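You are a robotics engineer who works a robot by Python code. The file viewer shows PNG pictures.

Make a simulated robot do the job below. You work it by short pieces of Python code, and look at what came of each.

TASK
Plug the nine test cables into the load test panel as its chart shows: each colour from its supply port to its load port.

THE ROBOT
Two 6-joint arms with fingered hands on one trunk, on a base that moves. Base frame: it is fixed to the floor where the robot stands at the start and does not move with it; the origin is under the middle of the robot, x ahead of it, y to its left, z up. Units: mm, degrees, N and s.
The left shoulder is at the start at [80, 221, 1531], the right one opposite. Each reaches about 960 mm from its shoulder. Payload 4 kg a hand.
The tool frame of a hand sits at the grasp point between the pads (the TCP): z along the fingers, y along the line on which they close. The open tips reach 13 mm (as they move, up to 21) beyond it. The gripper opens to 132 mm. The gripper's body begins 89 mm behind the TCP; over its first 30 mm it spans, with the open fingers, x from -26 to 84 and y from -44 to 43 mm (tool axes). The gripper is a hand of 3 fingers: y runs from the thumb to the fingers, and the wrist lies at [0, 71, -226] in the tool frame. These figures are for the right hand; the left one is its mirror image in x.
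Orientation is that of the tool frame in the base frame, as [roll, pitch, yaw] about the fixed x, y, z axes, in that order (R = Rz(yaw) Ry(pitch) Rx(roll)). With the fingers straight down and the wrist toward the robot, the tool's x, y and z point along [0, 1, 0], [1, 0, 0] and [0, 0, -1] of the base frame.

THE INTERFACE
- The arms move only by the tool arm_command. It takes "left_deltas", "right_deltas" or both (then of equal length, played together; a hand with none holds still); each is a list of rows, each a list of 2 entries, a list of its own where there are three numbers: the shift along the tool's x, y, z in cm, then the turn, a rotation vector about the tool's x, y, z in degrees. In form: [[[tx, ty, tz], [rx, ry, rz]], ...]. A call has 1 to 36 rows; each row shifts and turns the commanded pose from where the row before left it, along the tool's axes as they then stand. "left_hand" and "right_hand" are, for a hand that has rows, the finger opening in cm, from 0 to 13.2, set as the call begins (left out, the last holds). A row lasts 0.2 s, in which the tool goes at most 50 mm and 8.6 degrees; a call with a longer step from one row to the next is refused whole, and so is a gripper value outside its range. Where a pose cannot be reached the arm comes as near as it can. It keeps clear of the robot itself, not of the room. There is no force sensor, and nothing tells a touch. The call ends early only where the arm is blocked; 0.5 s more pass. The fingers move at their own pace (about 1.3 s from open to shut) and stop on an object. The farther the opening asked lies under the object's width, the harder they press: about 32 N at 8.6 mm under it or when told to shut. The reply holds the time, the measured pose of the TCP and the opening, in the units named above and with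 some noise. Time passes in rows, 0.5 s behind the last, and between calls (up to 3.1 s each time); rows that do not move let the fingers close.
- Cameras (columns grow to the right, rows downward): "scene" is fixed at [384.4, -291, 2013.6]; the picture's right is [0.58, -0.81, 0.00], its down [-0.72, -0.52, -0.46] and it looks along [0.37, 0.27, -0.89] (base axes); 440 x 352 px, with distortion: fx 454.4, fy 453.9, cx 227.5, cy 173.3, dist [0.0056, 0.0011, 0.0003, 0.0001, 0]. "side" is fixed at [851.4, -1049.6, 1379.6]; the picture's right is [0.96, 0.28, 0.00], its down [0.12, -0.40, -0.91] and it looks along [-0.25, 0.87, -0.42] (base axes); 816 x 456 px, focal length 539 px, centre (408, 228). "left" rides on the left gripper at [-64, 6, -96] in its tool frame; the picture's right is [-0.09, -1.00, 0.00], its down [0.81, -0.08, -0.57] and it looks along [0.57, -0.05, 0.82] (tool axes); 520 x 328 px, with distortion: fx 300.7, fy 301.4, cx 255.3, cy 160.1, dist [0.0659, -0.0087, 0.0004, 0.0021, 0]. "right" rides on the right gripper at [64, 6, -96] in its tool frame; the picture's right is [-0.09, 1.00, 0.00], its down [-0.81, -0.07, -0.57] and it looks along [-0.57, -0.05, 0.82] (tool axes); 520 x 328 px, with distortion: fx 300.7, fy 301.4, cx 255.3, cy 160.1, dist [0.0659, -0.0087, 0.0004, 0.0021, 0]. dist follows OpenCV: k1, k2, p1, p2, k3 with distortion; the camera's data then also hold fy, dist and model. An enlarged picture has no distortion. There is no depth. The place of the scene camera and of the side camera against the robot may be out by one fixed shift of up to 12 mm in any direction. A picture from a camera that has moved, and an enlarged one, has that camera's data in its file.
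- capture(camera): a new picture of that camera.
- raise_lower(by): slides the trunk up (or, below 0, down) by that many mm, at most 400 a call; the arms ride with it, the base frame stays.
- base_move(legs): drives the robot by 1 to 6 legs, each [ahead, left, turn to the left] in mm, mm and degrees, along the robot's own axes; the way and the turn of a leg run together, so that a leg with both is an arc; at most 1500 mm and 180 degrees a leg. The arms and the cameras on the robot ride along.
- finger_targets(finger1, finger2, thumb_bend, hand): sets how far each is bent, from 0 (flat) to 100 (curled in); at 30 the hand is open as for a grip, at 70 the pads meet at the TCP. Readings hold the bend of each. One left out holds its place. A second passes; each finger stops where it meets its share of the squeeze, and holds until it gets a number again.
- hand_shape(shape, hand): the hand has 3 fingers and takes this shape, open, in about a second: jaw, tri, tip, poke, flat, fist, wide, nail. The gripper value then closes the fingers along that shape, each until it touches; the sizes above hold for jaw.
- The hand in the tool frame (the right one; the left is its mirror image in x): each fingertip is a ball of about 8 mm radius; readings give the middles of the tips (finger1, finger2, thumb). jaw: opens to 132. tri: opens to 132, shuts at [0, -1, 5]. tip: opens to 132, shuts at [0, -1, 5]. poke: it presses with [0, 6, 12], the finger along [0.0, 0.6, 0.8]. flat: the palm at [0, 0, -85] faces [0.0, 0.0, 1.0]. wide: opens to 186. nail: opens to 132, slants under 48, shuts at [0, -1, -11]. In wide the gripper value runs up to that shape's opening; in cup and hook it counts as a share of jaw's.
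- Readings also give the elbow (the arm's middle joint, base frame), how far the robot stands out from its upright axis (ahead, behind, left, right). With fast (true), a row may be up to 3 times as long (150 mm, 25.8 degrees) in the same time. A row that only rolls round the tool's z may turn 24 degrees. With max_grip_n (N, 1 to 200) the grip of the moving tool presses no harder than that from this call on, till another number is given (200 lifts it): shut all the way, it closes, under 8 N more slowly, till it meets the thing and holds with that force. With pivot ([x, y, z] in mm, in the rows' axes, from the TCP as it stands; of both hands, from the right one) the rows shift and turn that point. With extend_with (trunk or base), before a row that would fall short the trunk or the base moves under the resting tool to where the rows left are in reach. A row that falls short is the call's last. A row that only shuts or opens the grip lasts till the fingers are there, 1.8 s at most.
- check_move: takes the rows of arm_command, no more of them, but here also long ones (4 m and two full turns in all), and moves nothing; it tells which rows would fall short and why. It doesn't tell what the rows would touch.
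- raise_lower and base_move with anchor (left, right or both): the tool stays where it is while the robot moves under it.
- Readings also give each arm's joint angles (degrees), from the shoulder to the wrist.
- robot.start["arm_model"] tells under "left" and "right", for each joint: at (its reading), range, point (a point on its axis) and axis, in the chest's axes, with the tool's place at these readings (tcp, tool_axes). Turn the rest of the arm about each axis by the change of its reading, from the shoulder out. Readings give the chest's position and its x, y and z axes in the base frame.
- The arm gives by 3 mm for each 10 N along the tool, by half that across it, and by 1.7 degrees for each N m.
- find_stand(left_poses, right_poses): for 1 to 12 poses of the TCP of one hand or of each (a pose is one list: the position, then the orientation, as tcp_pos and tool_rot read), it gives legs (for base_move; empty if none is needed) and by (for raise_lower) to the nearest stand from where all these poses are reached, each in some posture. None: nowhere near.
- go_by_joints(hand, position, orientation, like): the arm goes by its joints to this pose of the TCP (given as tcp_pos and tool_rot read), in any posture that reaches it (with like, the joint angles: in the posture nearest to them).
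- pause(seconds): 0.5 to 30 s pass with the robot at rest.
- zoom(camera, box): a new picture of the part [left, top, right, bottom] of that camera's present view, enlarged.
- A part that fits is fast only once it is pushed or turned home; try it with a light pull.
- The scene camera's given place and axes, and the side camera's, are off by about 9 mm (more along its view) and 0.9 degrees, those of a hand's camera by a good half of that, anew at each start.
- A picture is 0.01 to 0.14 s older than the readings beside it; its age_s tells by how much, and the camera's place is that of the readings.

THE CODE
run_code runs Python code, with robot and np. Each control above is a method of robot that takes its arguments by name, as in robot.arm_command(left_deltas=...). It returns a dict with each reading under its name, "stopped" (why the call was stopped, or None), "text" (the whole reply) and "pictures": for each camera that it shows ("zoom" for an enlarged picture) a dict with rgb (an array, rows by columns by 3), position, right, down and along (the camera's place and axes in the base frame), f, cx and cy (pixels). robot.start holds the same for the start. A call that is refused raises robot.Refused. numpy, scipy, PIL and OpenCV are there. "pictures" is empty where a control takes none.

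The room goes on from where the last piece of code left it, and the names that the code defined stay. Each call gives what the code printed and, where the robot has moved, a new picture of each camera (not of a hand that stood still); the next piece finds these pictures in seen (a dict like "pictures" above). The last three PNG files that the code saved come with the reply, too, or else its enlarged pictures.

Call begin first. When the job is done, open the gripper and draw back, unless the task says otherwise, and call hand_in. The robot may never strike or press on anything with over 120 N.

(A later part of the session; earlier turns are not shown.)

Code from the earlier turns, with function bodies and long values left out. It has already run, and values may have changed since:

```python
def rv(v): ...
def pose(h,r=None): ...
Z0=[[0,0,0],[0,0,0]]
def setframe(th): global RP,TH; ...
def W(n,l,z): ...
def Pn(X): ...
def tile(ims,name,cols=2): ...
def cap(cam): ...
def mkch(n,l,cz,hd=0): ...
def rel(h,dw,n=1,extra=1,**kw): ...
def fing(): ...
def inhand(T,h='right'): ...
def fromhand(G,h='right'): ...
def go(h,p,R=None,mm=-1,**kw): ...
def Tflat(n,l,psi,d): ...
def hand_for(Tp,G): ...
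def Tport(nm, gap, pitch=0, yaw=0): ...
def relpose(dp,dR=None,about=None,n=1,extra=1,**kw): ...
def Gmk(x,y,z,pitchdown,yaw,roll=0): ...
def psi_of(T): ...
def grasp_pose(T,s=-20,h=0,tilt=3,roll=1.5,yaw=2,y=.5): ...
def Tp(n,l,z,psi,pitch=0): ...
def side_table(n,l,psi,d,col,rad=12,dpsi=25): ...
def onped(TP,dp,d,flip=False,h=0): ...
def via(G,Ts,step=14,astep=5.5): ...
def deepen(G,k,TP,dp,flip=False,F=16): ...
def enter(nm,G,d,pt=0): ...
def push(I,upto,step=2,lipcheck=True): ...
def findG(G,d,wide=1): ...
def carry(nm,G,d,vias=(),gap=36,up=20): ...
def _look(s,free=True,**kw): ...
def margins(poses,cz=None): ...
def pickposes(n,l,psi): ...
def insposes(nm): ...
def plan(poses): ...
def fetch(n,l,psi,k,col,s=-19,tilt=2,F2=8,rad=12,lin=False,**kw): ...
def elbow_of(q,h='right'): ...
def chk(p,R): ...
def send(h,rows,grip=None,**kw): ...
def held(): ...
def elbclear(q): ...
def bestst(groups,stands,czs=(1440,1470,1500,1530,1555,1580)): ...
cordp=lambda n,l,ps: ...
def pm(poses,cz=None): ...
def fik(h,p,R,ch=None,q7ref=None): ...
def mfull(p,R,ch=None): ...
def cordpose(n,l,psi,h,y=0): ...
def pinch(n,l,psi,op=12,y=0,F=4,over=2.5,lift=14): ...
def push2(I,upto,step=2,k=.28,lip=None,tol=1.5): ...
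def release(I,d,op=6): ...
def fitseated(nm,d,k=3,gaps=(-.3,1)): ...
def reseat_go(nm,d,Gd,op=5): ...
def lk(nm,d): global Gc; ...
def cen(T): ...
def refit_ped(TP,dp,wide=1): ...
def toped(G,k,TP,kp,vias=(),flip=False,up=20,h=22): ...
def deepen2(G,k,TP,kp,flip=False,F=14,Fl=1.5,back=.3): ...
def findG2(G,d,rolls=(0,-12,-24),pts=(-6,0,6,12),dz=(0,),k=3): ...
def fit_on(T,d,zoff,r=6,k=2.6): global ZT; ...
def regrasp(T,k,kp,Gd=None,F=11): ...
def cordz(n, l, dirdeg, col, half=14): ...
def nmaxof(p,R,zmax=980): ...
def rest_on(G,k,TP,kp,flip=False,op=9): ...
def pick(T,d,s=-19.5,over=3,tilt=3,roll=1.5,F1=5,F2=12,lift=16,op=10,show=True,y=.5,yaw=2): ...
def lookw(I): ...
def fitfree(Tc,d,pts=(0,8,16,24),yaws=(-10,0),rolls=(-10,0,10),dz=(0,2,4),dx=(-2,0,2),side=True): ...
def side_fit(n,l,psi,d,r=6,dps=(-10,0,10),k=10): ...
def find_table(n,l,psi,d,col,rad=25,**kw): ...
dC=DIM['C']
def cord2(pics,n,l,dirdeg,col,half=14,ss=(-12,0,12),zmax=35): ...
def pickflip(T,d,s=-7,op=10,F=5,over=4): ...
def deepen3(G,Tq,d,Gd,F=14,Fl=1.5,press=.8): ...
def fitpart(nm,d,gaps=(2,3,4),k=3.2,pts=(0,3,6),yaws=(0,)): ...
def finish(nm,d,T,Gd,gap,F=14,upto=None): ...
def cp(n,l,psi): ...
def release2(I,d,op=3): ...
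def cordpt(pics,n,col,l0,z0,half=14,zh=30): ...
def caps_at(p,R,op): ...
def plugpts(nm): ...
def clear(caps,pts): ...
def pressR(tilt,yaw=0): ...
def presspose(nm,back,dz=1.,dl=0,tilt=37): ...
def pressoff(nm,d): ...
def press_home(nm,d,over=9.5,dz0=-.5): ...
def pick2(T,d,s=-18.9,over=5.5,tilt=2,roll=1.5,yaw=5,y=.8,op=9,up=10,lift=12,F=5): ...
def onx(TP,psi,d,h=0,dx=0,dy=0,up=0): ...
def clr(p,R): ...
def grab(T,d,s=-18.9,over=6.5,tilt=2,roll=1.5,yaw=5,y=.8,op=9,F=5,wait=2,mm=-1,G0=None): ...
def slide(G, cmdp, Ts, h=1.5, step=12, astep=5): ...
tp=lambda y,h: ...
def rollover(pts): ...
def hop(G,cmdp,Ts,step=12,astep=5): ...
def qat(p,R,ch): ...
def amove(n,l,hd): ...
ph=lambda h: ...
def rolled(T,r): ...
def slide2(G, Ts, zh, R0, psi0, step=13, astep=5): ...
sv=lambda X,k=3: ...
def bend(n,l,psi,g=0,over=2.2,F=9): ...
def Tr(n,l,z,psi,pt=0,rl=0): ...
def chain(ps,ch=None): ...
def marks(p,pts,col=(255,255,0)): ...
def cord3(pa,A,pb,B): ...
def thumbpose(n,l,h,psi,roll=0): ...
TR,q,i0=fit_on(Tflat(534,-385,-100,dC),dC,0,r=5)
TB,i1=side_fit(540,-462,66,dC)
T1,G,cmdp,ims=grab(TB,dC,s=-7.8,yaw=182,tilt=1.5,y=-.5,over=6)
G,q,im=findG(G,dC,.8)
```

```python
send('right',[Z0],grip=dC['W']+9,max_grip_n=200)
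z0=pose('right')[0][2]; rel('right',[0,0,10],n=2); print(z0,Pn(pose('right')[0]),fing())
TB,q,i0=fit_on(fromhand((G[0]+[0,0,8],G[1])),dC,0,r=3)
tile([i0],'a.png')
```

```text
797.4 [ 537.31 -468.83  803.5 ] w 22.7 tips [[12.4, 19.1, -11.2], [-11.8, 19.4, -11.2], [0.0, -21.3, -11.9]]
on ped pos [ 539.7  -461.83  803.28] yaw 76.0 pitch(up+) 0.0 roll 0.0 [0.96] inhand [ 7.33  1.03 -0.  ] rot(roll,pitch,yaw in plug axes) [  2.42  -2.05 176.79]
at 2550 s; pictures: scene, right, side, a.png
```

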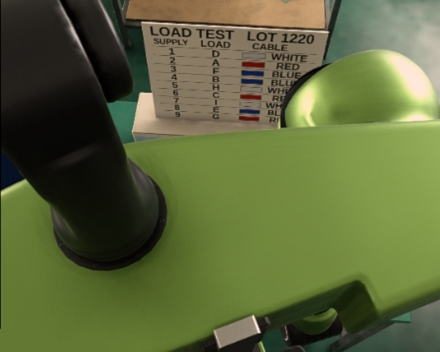

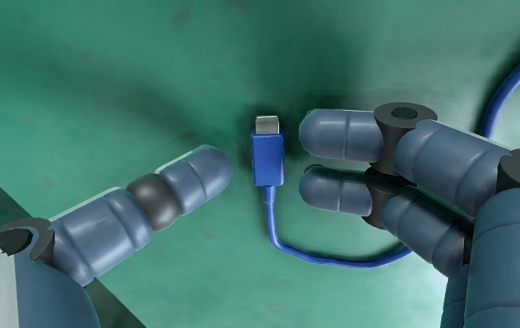

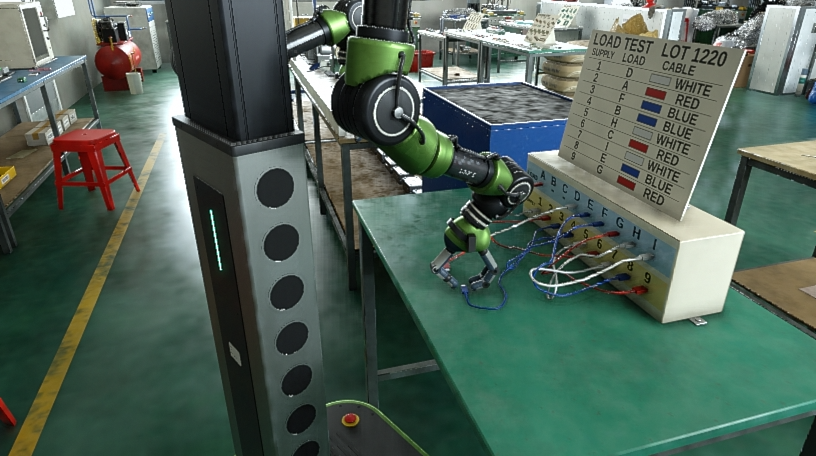

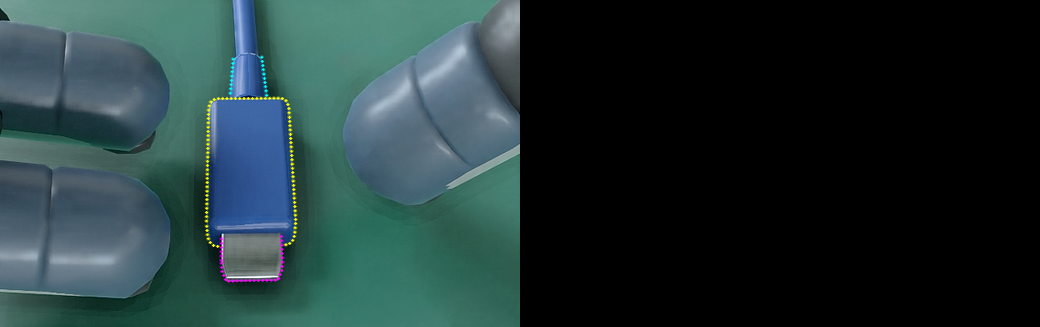

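```python
T=(TB[0],RP@rv([0,0,psi_of(TB)]))
p,R=grasp_pose(T,-7.8,-4.8,1.5,1.5,182,-.5); go('right',p,R,step=4); send('right',[Z0]); print(Pn(p),Pn(pose('right')[0]),fing())
T1,q,i1=fit_on(T,dC,0,r=3); G=inhand(T1); cmdp=(p,R)
send('right',[Z0],grip=0,max_grip_n=5); send('right',[Z0]*2)
G,q,i2=findG(G,dC,.8); print(Pn(pose('right')[0]))
tile([i1,i2],'a.png')
```

```text
[ 538.23 -469.56  793.3 ] [ 537.47 -469.52  797.2 ] w 22.5 tips [[12.3, 17.8, -10.9], [-11.9, 17.6, -11.2], [0.6, -18.8, -13.6]]
on ped pos [ 540.05 -463.    803.31] yaw 76.0 pitch(up+) 0.1 roll 0.0 [0.98] inhand [ 6.78  0.99 -6.29] rot(roll,pitch,yaw in plug axes) [  2.02  -2.57 177.89]
inhand [ 5.92 -0.7  -6.46] rot(roll,pitch,yaw in plug axes) [  2.96  -1.95 174.26] [0.93] w 10.4 tips [[12.1, 11.2, -12.3], [-12.4, 9.9, -11.5], [-0.1, -14.3, -13.8]]
[ 536.38 -471.44  797.  ]
at 2553 s; pictures: scene, right, side, a.png
```

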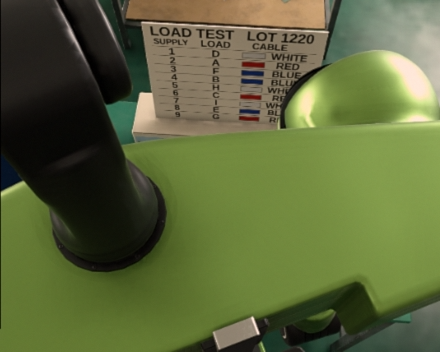

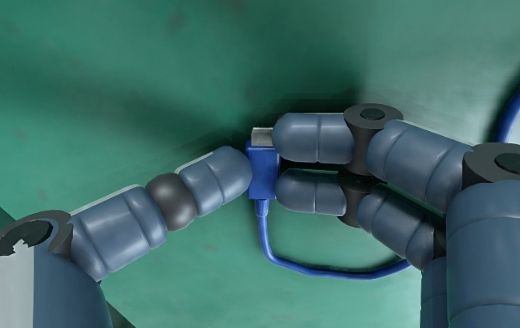

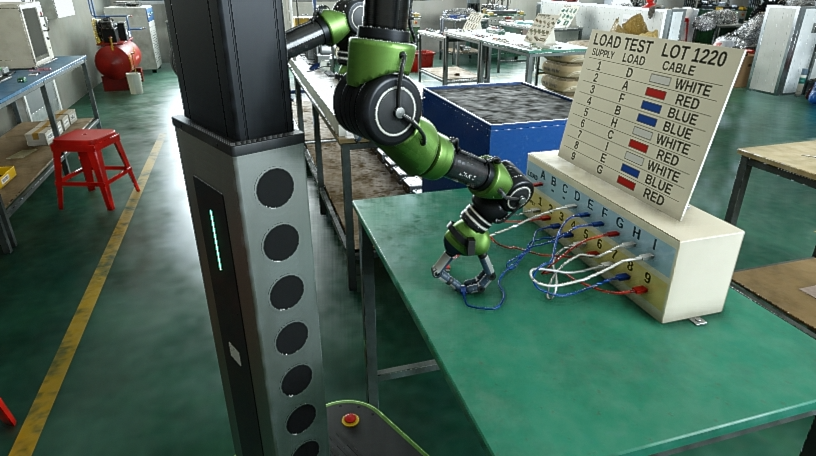

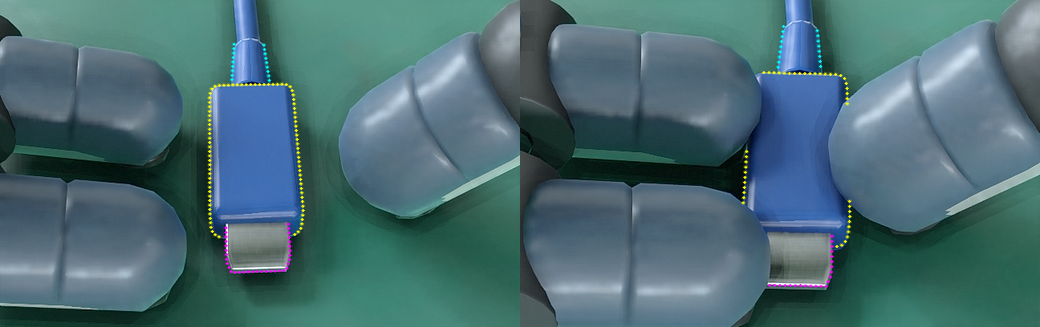

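```python
slide(G,cmdp,[Tflat(555,-430,72,dC),Tflat(575,-395,66,dC),Tflat(592,-368,60,dC)],h=2.5)
G2,q,im=findG(G,dC,.8); i1=sv(W(590,-420,803),3)
tile([im,i1],'a.png')
```

```text
[ 591.53 -372.04  800.  ] w 8.3 tips [[12.4, 10.4, -11.4], [-12.4, 9.9, -11.5], [0.1, -12.8, -12.6]]
inhand [ 6.34 -0.21 -6.02] rot(roll,pitch,yaw in plug axes) [  5.97  22.87 167.7 ] [0.92] w 8.3 tips [[12.4, 10.4, -11.4], [-12.4, 9.9, -11.5], [0.1, -12.8, -12.6]]
at 2556 s; pictures: scene, right, side, a.png
```

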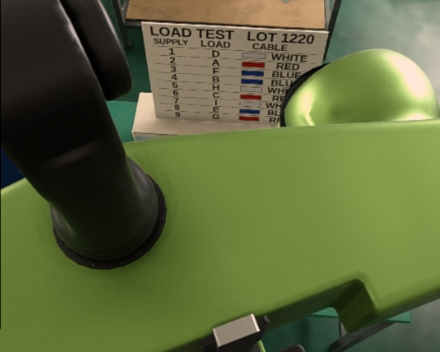

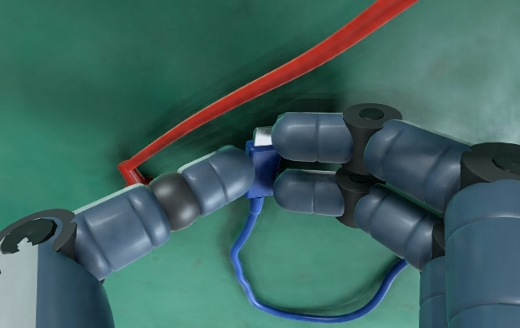

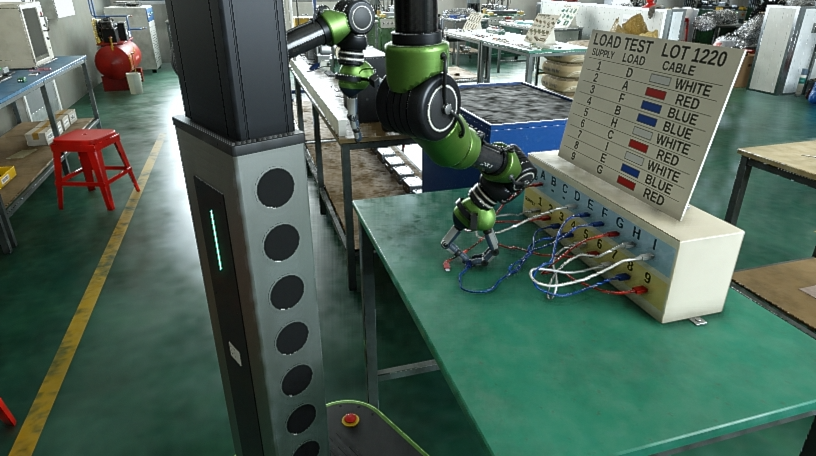

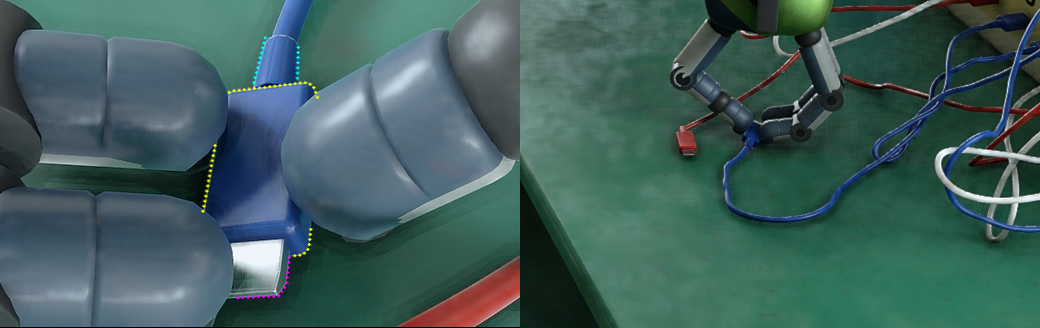

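```python
p0,R0=pose('right')
dR=rv([0,0,10]); Tg=Tflat(566,-407,68,dC)
pn=Tg[0]-(dR@R0)@G2[0]; pn[2]=p0[2]-.5
go('right',pn,dR@R0,step=8,astep=4); send('right',[Z0])
G3,q,i0=findG(G2,dC,1.2)
rel('right',[0,0,-3.0],n=2)
send('right',[Z0]*2,grip=0,max_grip_n=1.5); G3,q,i1=findG(G3,dC,1.2)
send('right',[Z0]*2,grip=dC['W']+7,max_grip_n=200); rel('right',[0,0,28],n=3)
TB,q,i2=fit_on(Tg,dC,0,r=8)
tile([i0,i1,i2,sv(W(570,-410,803),4)],'a.png')
```

```text
inhand [ 6.48 -0.15 -5.82] rot(roll,pitch,yaw in plug axes) [  5.82  27.76 168.  ] [0.98] w 8.2 tips [[12.4, 10.4, -11.4], [-12.4, 9.9, -11.5], [0.2, -13.0, -14.2]]
inhand [ 5.72 -0.67 -4.88] rot(roll,pitch,yaw in plug axes) [  1.55  -2.13 171.37] [0.95] w 7.7 tips [[12.2, 10.5, -12.1], [-12.7, 10.7, -10.4], [-0.2, -14.0, -12.5]]
on ped pos [ 563.68 -407.22  803.35] yaw 61.4 pitch(up+) -0.0 roll -0.1 [0.16] inhand [ 6.98  0.06 22.46] rot(roll,pitch,yaw in plug axes) [  2.8   -2.68 165.75]
at 2563 s; pictures: scene, right, side, a.png
```

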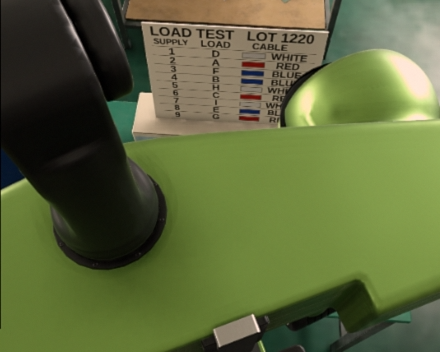

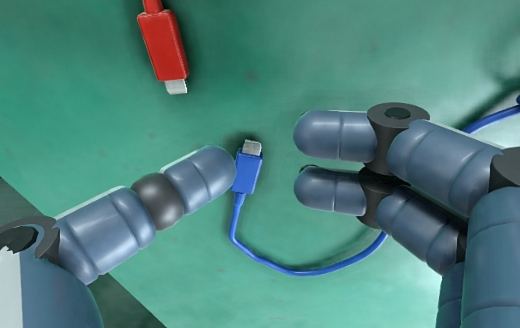

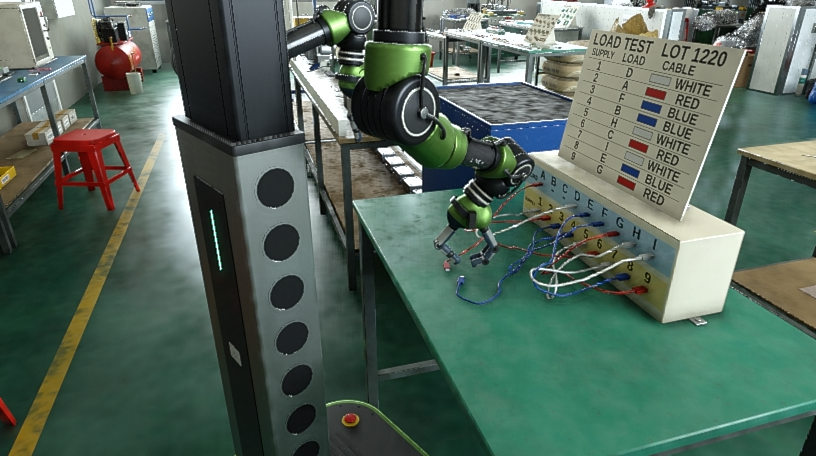

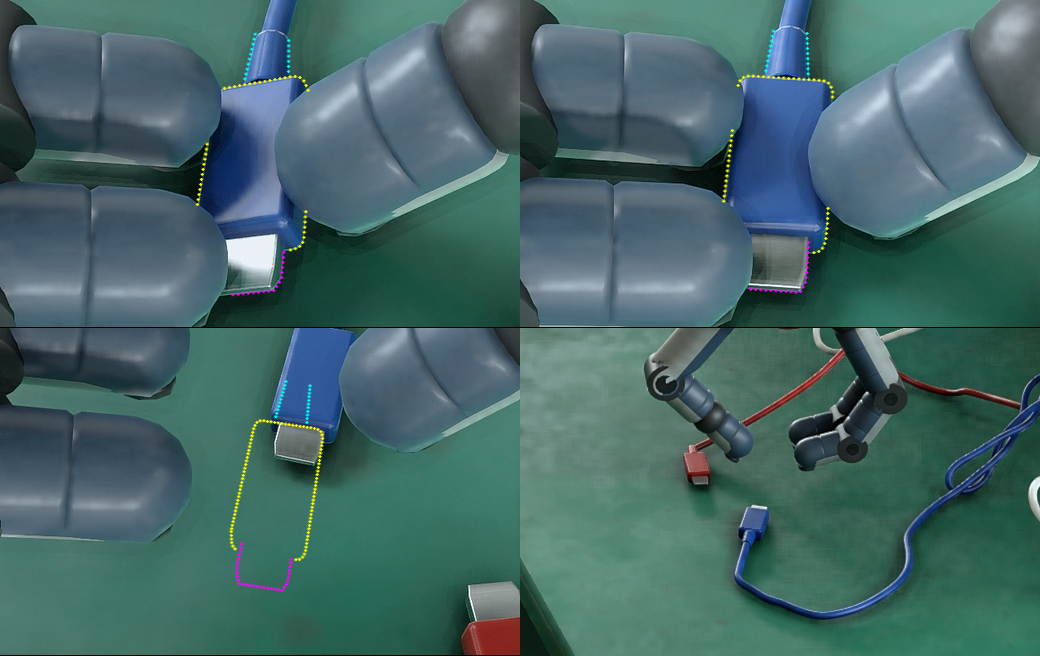

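```python
TB,q,i0=fit_on(Tflat(549,-428,55,dC),dC,0,r=8)
print([qat(*grasp_pose(TR,-18.7,h,2,1.5,5,.8),None)[1] for h in (30,16,-6)])
go('right',*grasp_pose(TR,-18.7,30,2,1.5,5,.8),step=12,astep=7); send('right',[Z0])
T1,G,cmdp,ims=grab(TR,dC,s=-18.7,over=5.5)
tile([i0]+ims+[sv(W(550,-400,803),5)],'a.png')
```

```text
on ped pos [ 549.86 -427.78  803.39] yaw 57.8 pitch(up+) -0.4 roll 0.0 [0.95] inhand [-16.37  -8.18  23.4 ] rot(roll,pitch,yaw in plug axes) [  2.34  -2.33 162.24]
[15, 17, 21]
on ped pos [ 533.48 -384.14  803.33] yaw -103.2 pitch(up+) 0.1 roll -0.0 [1.0] inhand [-19.12  -3.56  11.11] rot(roll,pitch,yaw in plug axes) [ 1.38  2.21 -5.25]
on ped pos [ 532.13 -383.25  803.29] yaw -103.3 pitch(up+) 0.1 roll -0.0 [1.0] inhand [-19.29  -2.3   -0.51] rot(roll,pitch,yaw in plug axes) [ 1.02  1.59 -5.02]
on ped pos [ 535.55 -381.77  803.27] yaw -103.9 pitch(up+) -0.2 roll -0.1 [0.66] inhand [-17.75  -2.26  -5.79] rot(roll,pitch,yaw in plug axes) [ 1.44  2.31 -5.63]
down z 796.8
inhand [-16.98  -1.97  -5.64] rot(roll,pitch,yaw in plug axes) [ 1.63  1.95 -0.02] [0.98] w 11.0 tips [[11.7, 10.1, -12.3], [-11.2, 11.6, -10.4], [0.2, -14.0, -14.8]]
at 2570 s; pictures: scene, right, side, a.png
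```

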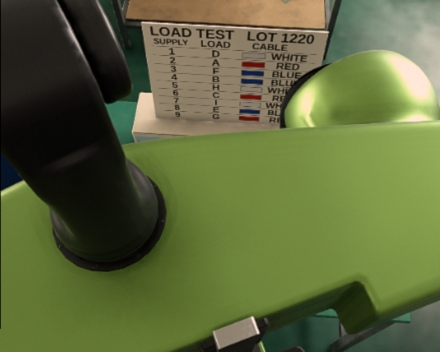

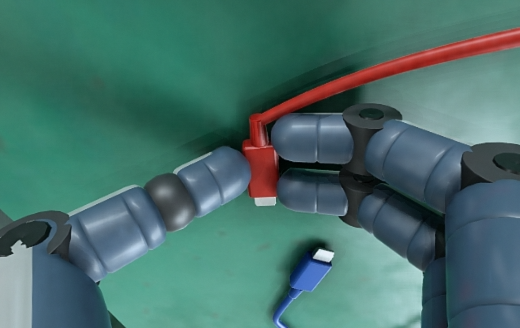

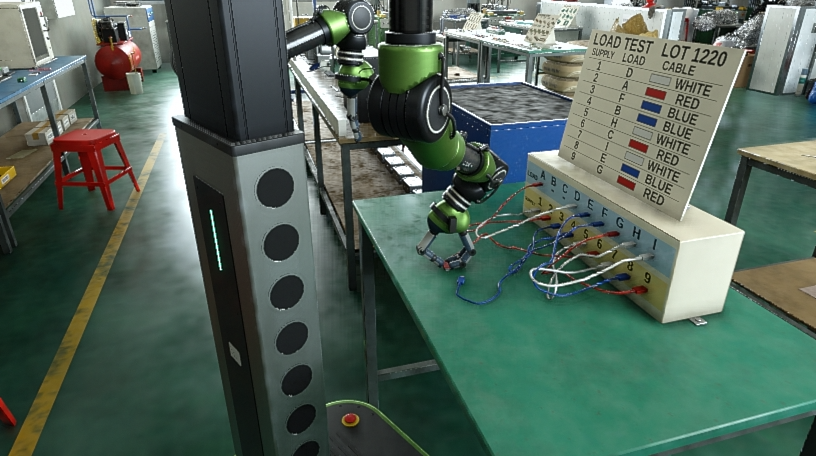

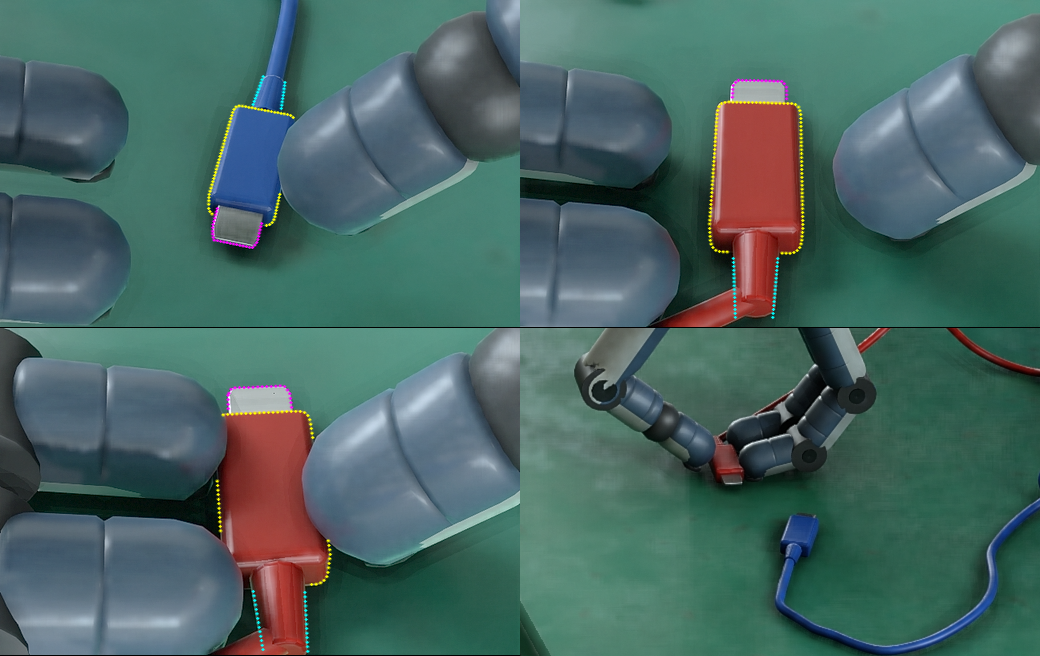

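```python
Tt=onx(TB,-141,dC,h=4); pt=Pn(Tt[0]); print(pt)
T0=fromhand(G); p0=Pn(T0[0])
Ts=[Tp(p0[0],p0[1],pt[2],psi_of(T0)),Tp(pt[0]+4,pt[1]+25,pt[2],-118),Tp(pt[0]+12,pt[1]-10,pt[2],-128),Tp(pt[0]+22,pt[1]-45,pt[2],-130)]
print([qat(*hand_for(t,G),None)[1] for t in Ts+[Tt]])
hop(G,cmdp,Ts,step=10)
G2,q,im=findG(G,dC,.8)
tile([im,sv(W(545,-450,808),6),sv(W(630,-390,803),2.6)],'a.png')
```

```text
[ 534.15 -445.49  813.85]
[18, 22, 18, 10, 16]
[ 565.37 -480.95  806.5 ] [ 568.31 -478.79  807.58] w 8.7 tips [[12.3, 11.0, -11.8], [-12.9, 9.5, -11.0], [-0.2, -12.8, -12.7]]
inhand [-17.75  -2.9   -3.65] rot(roll,pitch,yaw in plug axes) [-8.52  0.13 -3.51] [0.61] w 8.7 tips [[12.3, 11.0, -11.8], [-12.9, 9.5, -11.0], [-0.2, -12.8, -12.7]]
at 2574 s; pictures: scene, right, side, a.png
```

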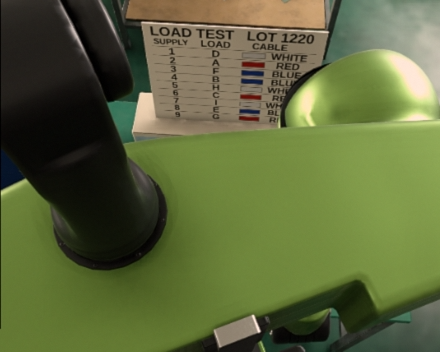

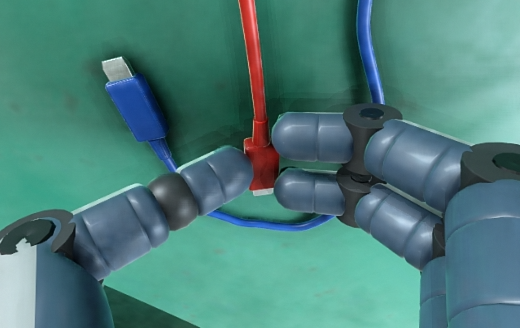

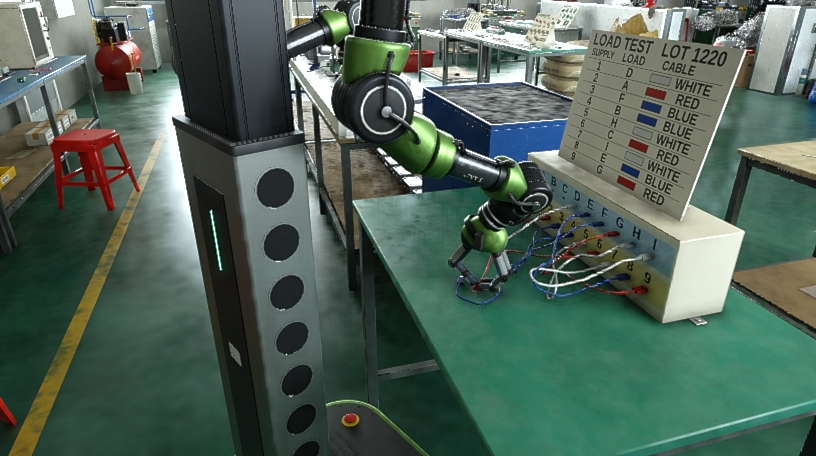

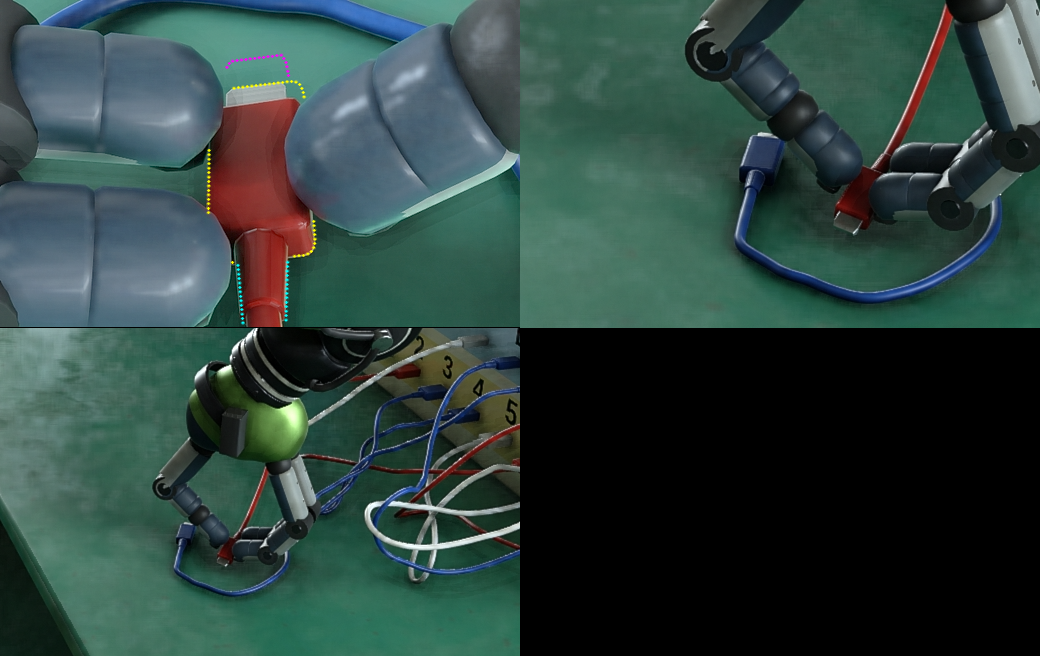

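```python
relpose(W(-4,14,3),n=3)
Tc=fromhand((G2[0]+[3,0,0],G2[1]))
T,ims=fitfree(Tc,dC,pts=(-16,-8,0),yaws=(-5,0,5),rolls=(-10,0,10),dz=(-2,0,2),dx=(-2,0,2))
tile(ims+[sv(W(630,-350,823),3.6)],'a.png'); print(fing())
```

```text
hand pos [ 549.08 -477.25  812.11] yaw -133.9 pitch(up+) -8.9 roll -10.1 [0.98] inhand [-16.72  -2.8   -0.39] rot(roll,pitch,yaw in plug axes) [-8.22 11.4  -2.68]
side pos [ 550.96 -475.24  810.94] yaw -135.6 pitch(up+) -6.3 roll -11.4 [0.81] inhand [-13.93  -2.62   0.67] rot(roll,pitch,yaw in plug axes) [-9.55  9.02 -4.52]
w 8.7 tips [[12.3, 11.0, -11.8], [-12.9, 9.5, -11.0], [-0.2, -12.8, -12.7]]
at 2575 s; pictures: scene, right, side, a.png
```

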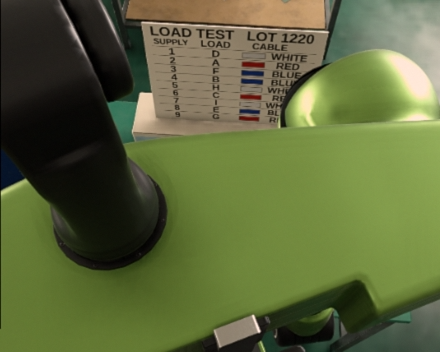

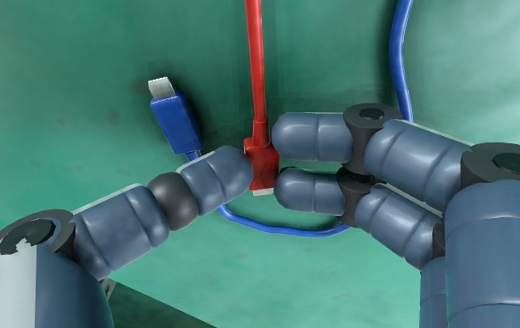

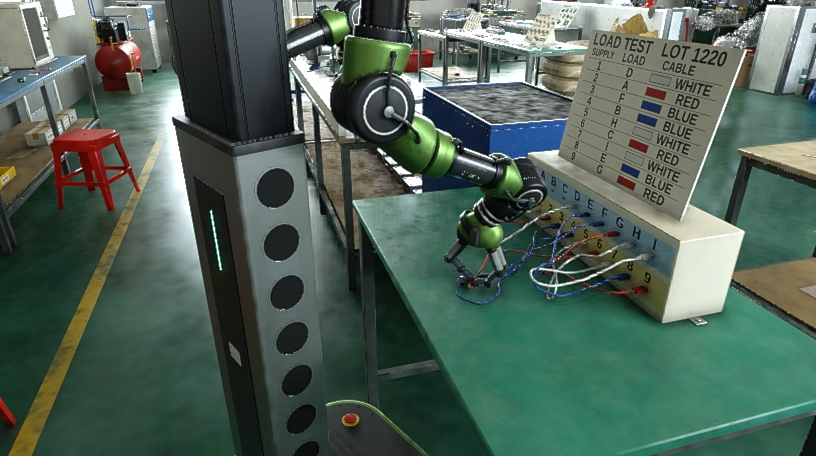

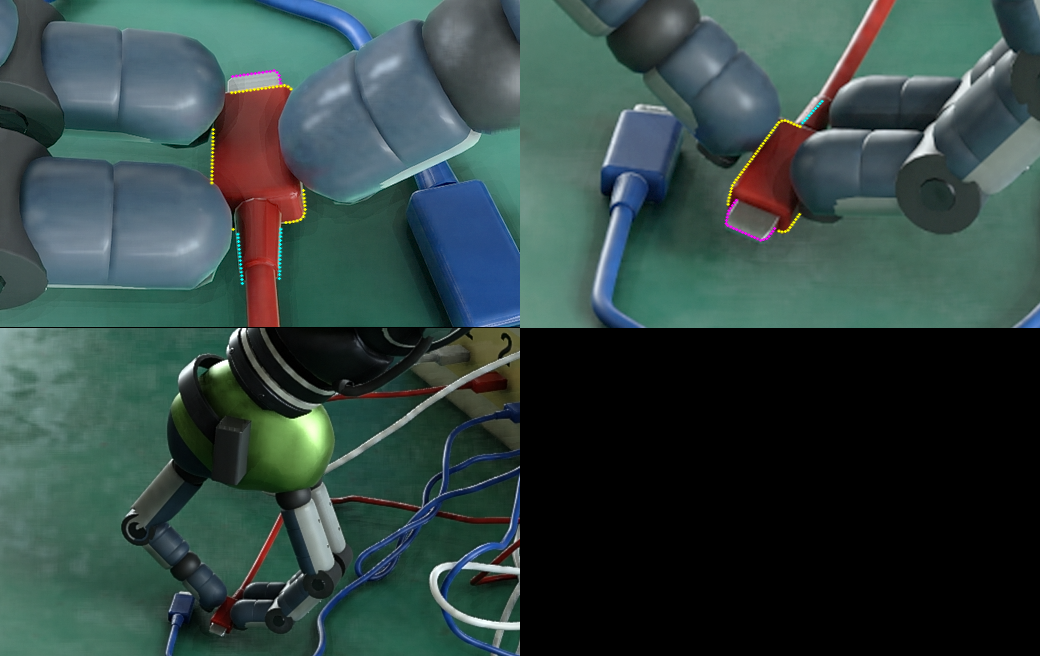

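```python
G=inhand(T); p0,R0=pose('right')
relpose(W(0,0,3),n=2,extra=0)
c=T[0]+T[1]@[-12,0,0]; ct=TB[0]+TB[1]@[-12,0,0]; d=ct-c; d[2]=0
# aim 2 mm beyond the centre, away from the cord's pull
d=d+RP@rv([0,0,-140])@[2,0,0]
p1,R1=pose('right'); dR=rv([0,0,-5]); c1=c+[0,0,3]
go('right',c1+d+dR@(p1-c1),dR@R1,step=7,astep=3); send('right',[Z0])
T,ims=fitfree(fromhand(G),dC,pts=(-6,0,6),yaws=(-5,0,5),rolls=(-8,0,8),dz=(-2,0,2),dx=(-2,0,2))
tile(ims+[sv(W(630,-350,823),3.6)],'a.png'); print(fing(),Pn(ct),Pn(T[0]+T[1]@[-12,0,0]))
```

```text
hand pos [ 533.24 -448.2   815.7 ] yaw -137.8 pitch(up+) -8.0 roll -11.4 [1.0] inhand [-16.84  -2.79  -0.59] rot(roll,pitch,yaw in plug axes) [-9.33 10.42 -1.91]
side pos [ 534.3  -447.57  816.31] yaw -138.8 pitch(up+) -5.5 roll -12.3 [0.82] inhand [-15.68  -2.5   -1.25] rot(roll,pitch,yaw in plug axes) [-10.25   8.05  -3.17]
w 8.2 tips [[11.8, 10.0, -10.2], [-12.9, 9.5, -11.0], [-0.2, -12.8, -12.7]] [ 543.48 -437.94  803.47] [ 542.04 -440.21  817.37]
at 2577 s; pictures: scene, right, side, a.png
```

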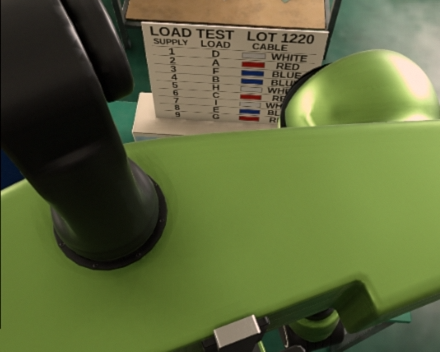

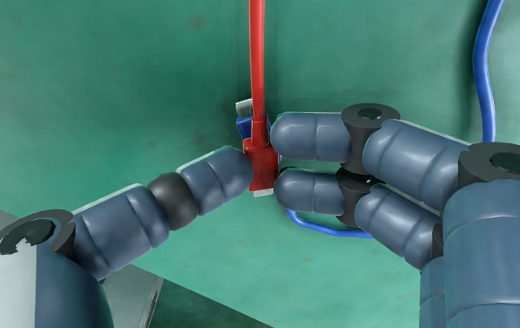

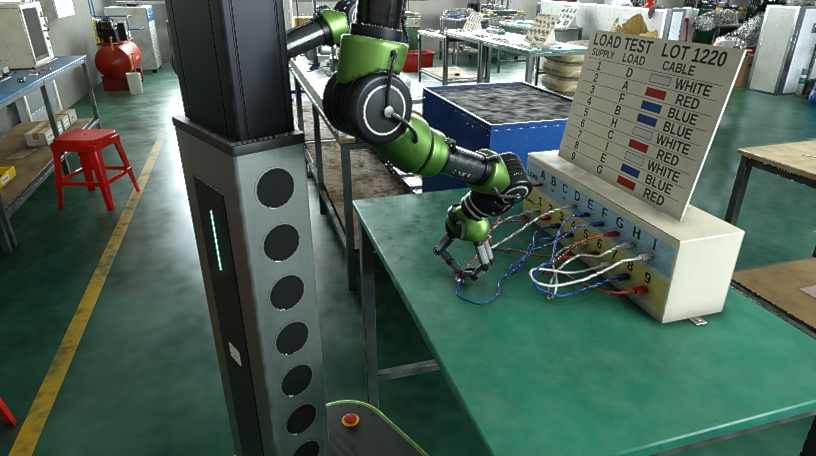

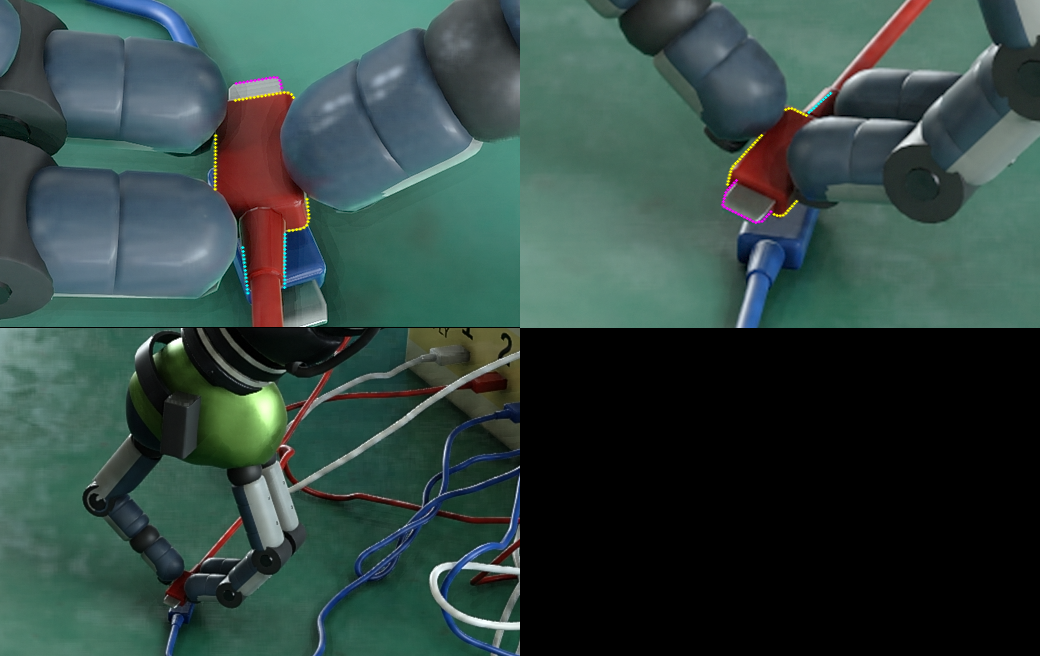

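```python
G=inhand(T)
rel('right',[0,0,-6.5],n=3)
send('right',[Z0]*2,grip=0,max_grip_n=1.5)
rel('right',[0,0,-3.0],n=2)
T,q,i0=fit_on(onx(TB,-138,dC,dx=2),dC,6.5,r=5); print(fing(),Pn(pose('right')[0]))
tile([i0,sv(W(545,-440,808),9)],'a.png')
```

```text
on ped pos [ 533.77 -448.02  809.76] yaw -138.1 pitch(up+) -0.2 roll -0.0 [0.9] inhand [-17.    -2.58  -4.92] rot(roll,pitch,yaw in plug axes) [ 1.94  2.5  -3.37]
w 8.6 tips [[12.2, 11.1, -11.4], [-12.1, 11.5, -11.0], [-0.2, -13.5, -12.6]] [ 547.3  -437.78  804.1 ]
at 2580 s; pictures: scene, right, side, a.png
```

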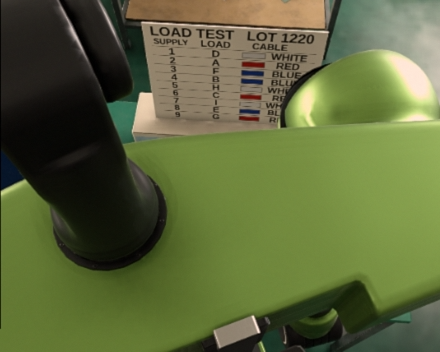

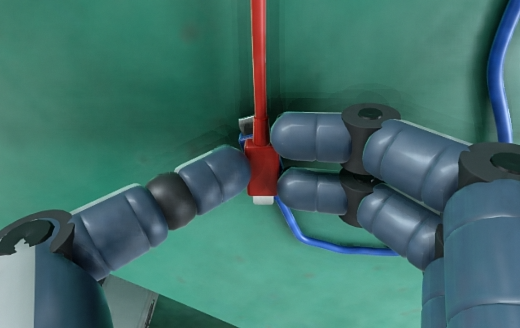

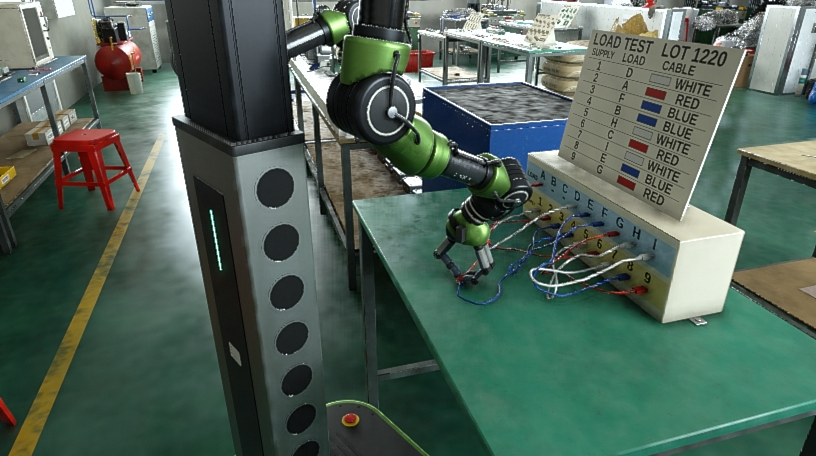

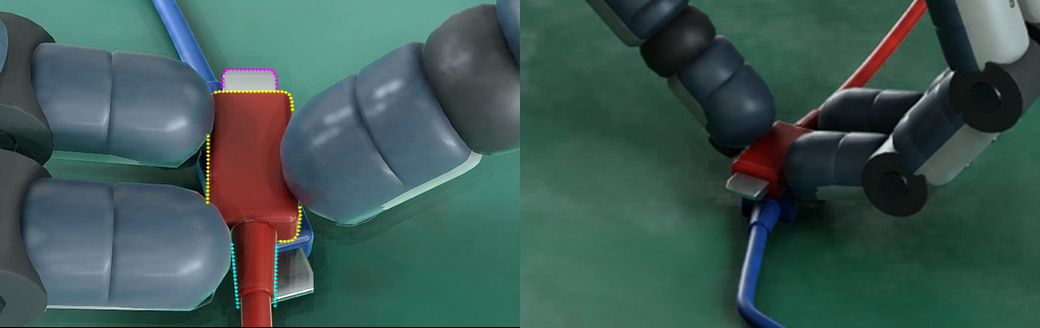

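```python
send('right',[Z0]*2,grip=dC['W']+5,max_grip_n=200)
T,q,i0=fit_on(T,dC,6.5,r=6); print(fing(),Pn(pose('right')[0]))
tile([i0,sv(W(545,-440,808),9)],'a.png')
```

```text
on ped pos [ 534.23 -448.61  809.85] yaw -138.5 pitch(up+) 0.1 roll -0.1 [0.92] inhand [-18.06  -2.45  -5.08] rot(roll,pitch,yaw in plug axes) [ 1.85  2.12 -3.71]
w 17.1 tips [[12.3, 16.3, -10.6], [-11.8, 17.3, -10.7], [-0.4, -18.2, -11.8]] [ 548.4  -437.52  804.  ]
at 2582 s; pictures: scene, right, side, a.png
```

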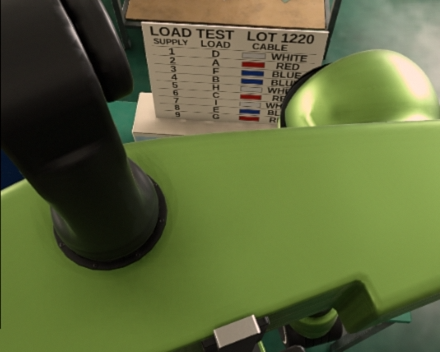

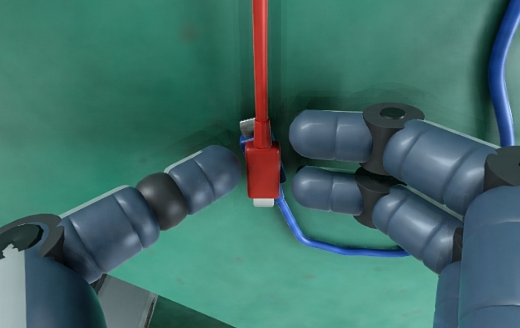

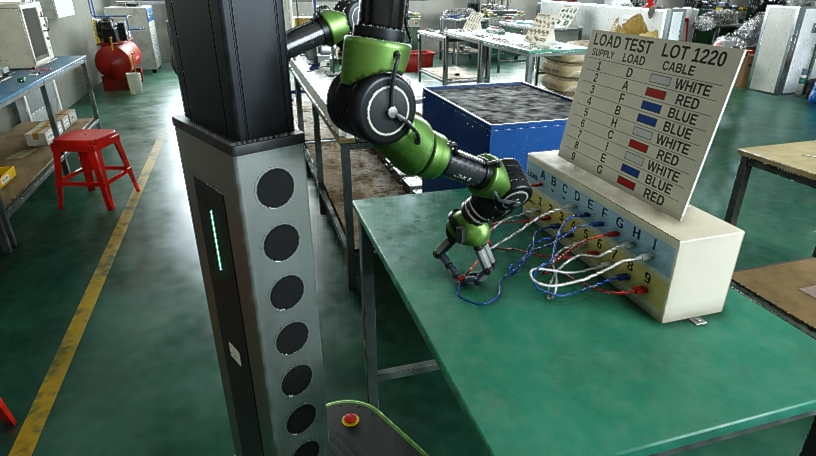

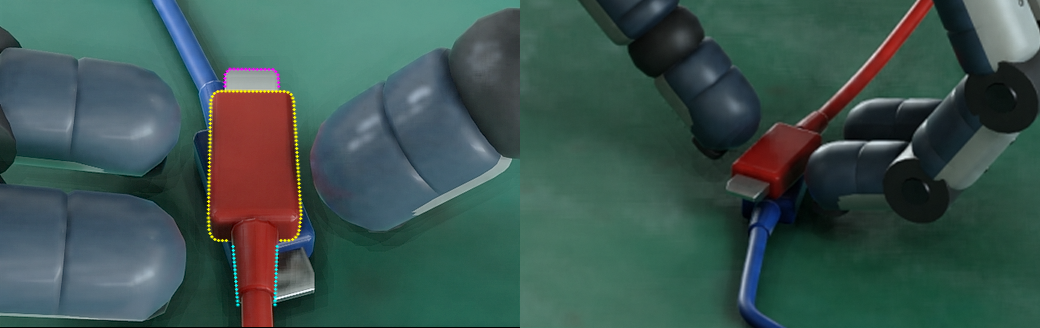

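```python
G,q,ims=regrasp(T,'C','C',Gmk(-20.1,-1.8,-9.7,5.5,-4,-3))
tile(ims[:2]+ims[3:]+[sv(W(545,-440,815),6)],'a.png')
```

```text
on ped pos [ 534.26 -447.91  809.8 ] yaw -138.6 pitch(up+) -0.2 roll 0.1 [1.0] inhand [-20.33  -0.24  -8.39] rot(roll,pitch,yaw in plug axes) [-3.26  5.35 -3.7 ]
on ped pos [ 532.82 -448.9   809.84] yaw -138.6 pitch(up+) -0.1 roll -0.0 [0.98] inhand [-20.4   -1.49  -8.38] rot(roll,pitch,yaw in plug axes) [-3.3   5.33 -3.76]
inhand [-20.57  -1.77  -9.57] rot(roll,pitch,yaw in plug axes) [-3.3   5.39 -3.55] [0.93] w 9.2 tips [[11.9, 10.9, -10.5], [-11.7, 12.5, -11.6], [-0.4, -13.0, -13.3]]
inhand [-20.55  -2.08  -9.47] rot(roll,pitch,yaw in plug axes) [-3.3   5.31 -4.24] [1.0] w 8.2 tips [[11.9, 10.9, -10.5], [-12.3, 11.6, -10.4], [-0.4, -13.0, -13.3]]
inhand [-20.58  -1.78  -9.21] rot(roll,pitch,yaw in plug axes) [-3.06  6.48 -4.35] [0.91] w 7.1 tips [[11.9, 10.9, -10.5], [-12.3, 11.6, -10.4], [-0.4, -12.0, -13.1]]
at 2587 s; pictures: scene, right, side, a.png
```

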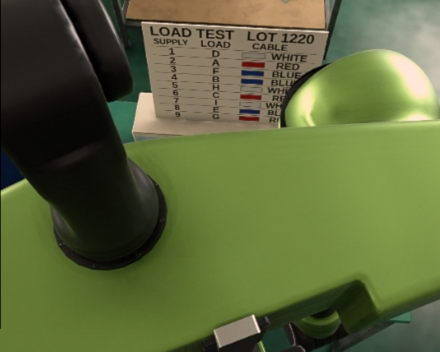

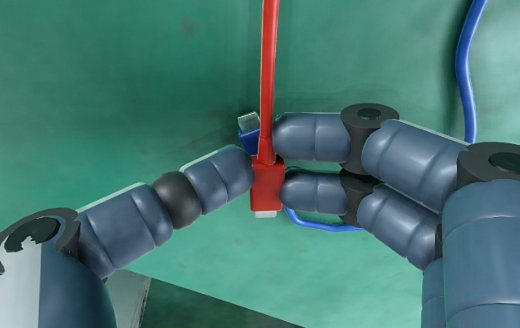

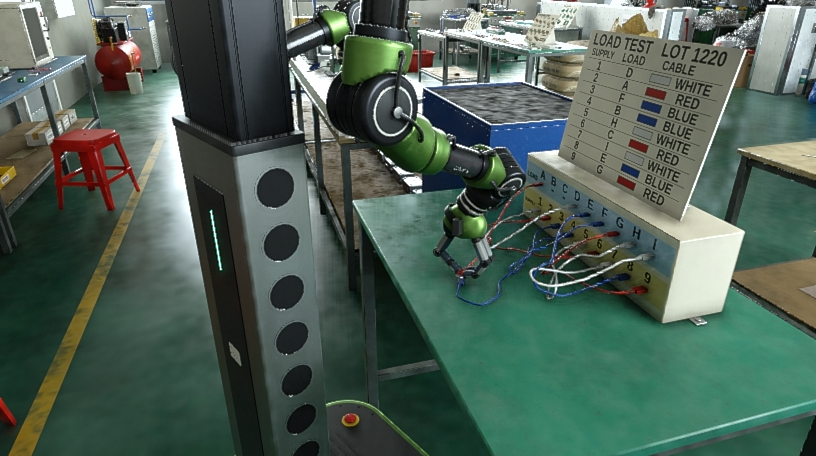

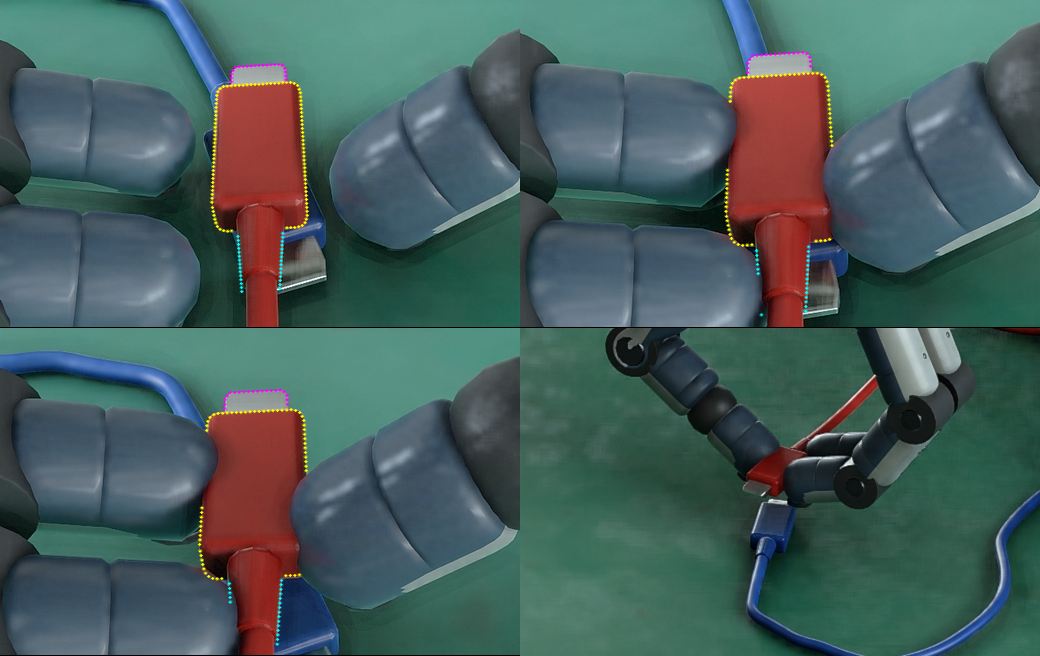

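```python
vs=[(555,-410,845,-135),(585,-350,868,-118),(630,-315,882,-90),(680,-312,895,-60),(735,-320,912,-28)]
for st in (None,mkch(244.7,-424,1578,12.9),mkch(270,-400,1580,15)):
  for rl in (0,6,10):
    print(rl,[qat(*hand_for(Tr(*v,0,rl),G),st)[1] for v in vs],[qat(*hand_for(Tport('C',g,0),G),st)[1] for g in (36,0)])
```

```text
0 [24, 17, 6, -1, 1] [16, 19]
6 [28, 20, 9, 3, 5] [16, 19]
10 [30, 22, 12, 6, 8] [16, 19]
0 [18, 7, 12, 7, 7] [12, 6]
6 [18, 3, 11, 8, 9] [12, 6]
10 [18, 1, 5, 10, 11] [12, 6]
0 [28, 11, 8, 2, 3] [17, 15]
6 [29, 11, 2, 5, 6] [17, 15]
10 [29, 11, 0, 3, 8] [17, 15]
at 2587 s; pictures: none, as the robot has not moved
```

```python
vias=[Tr(*v,0,rl) for v,rl in zip(vs,(0,3,7,9,6))]
ims=[]
via(G,vias[:3],step=12); send('right',[Z0]); ims+=[cap('right')['rgb'],sv(W(680,-330,860),3.2)]
via(G,vias[3:],step=12); send('right',[Z0]); ims+=[cap('right')['rgb'],sv(W(700,-330,860),3.2)]
print(fing()); tile(ims,'a.png')
```

```text
w 7.6 tips [[12.1, 10.0, -12.2], [-12.3, 11.6, -10.4], [-0.4, -12.0, -13.1]]
at 2597 s; pictures: scene, right, side, a.png
```

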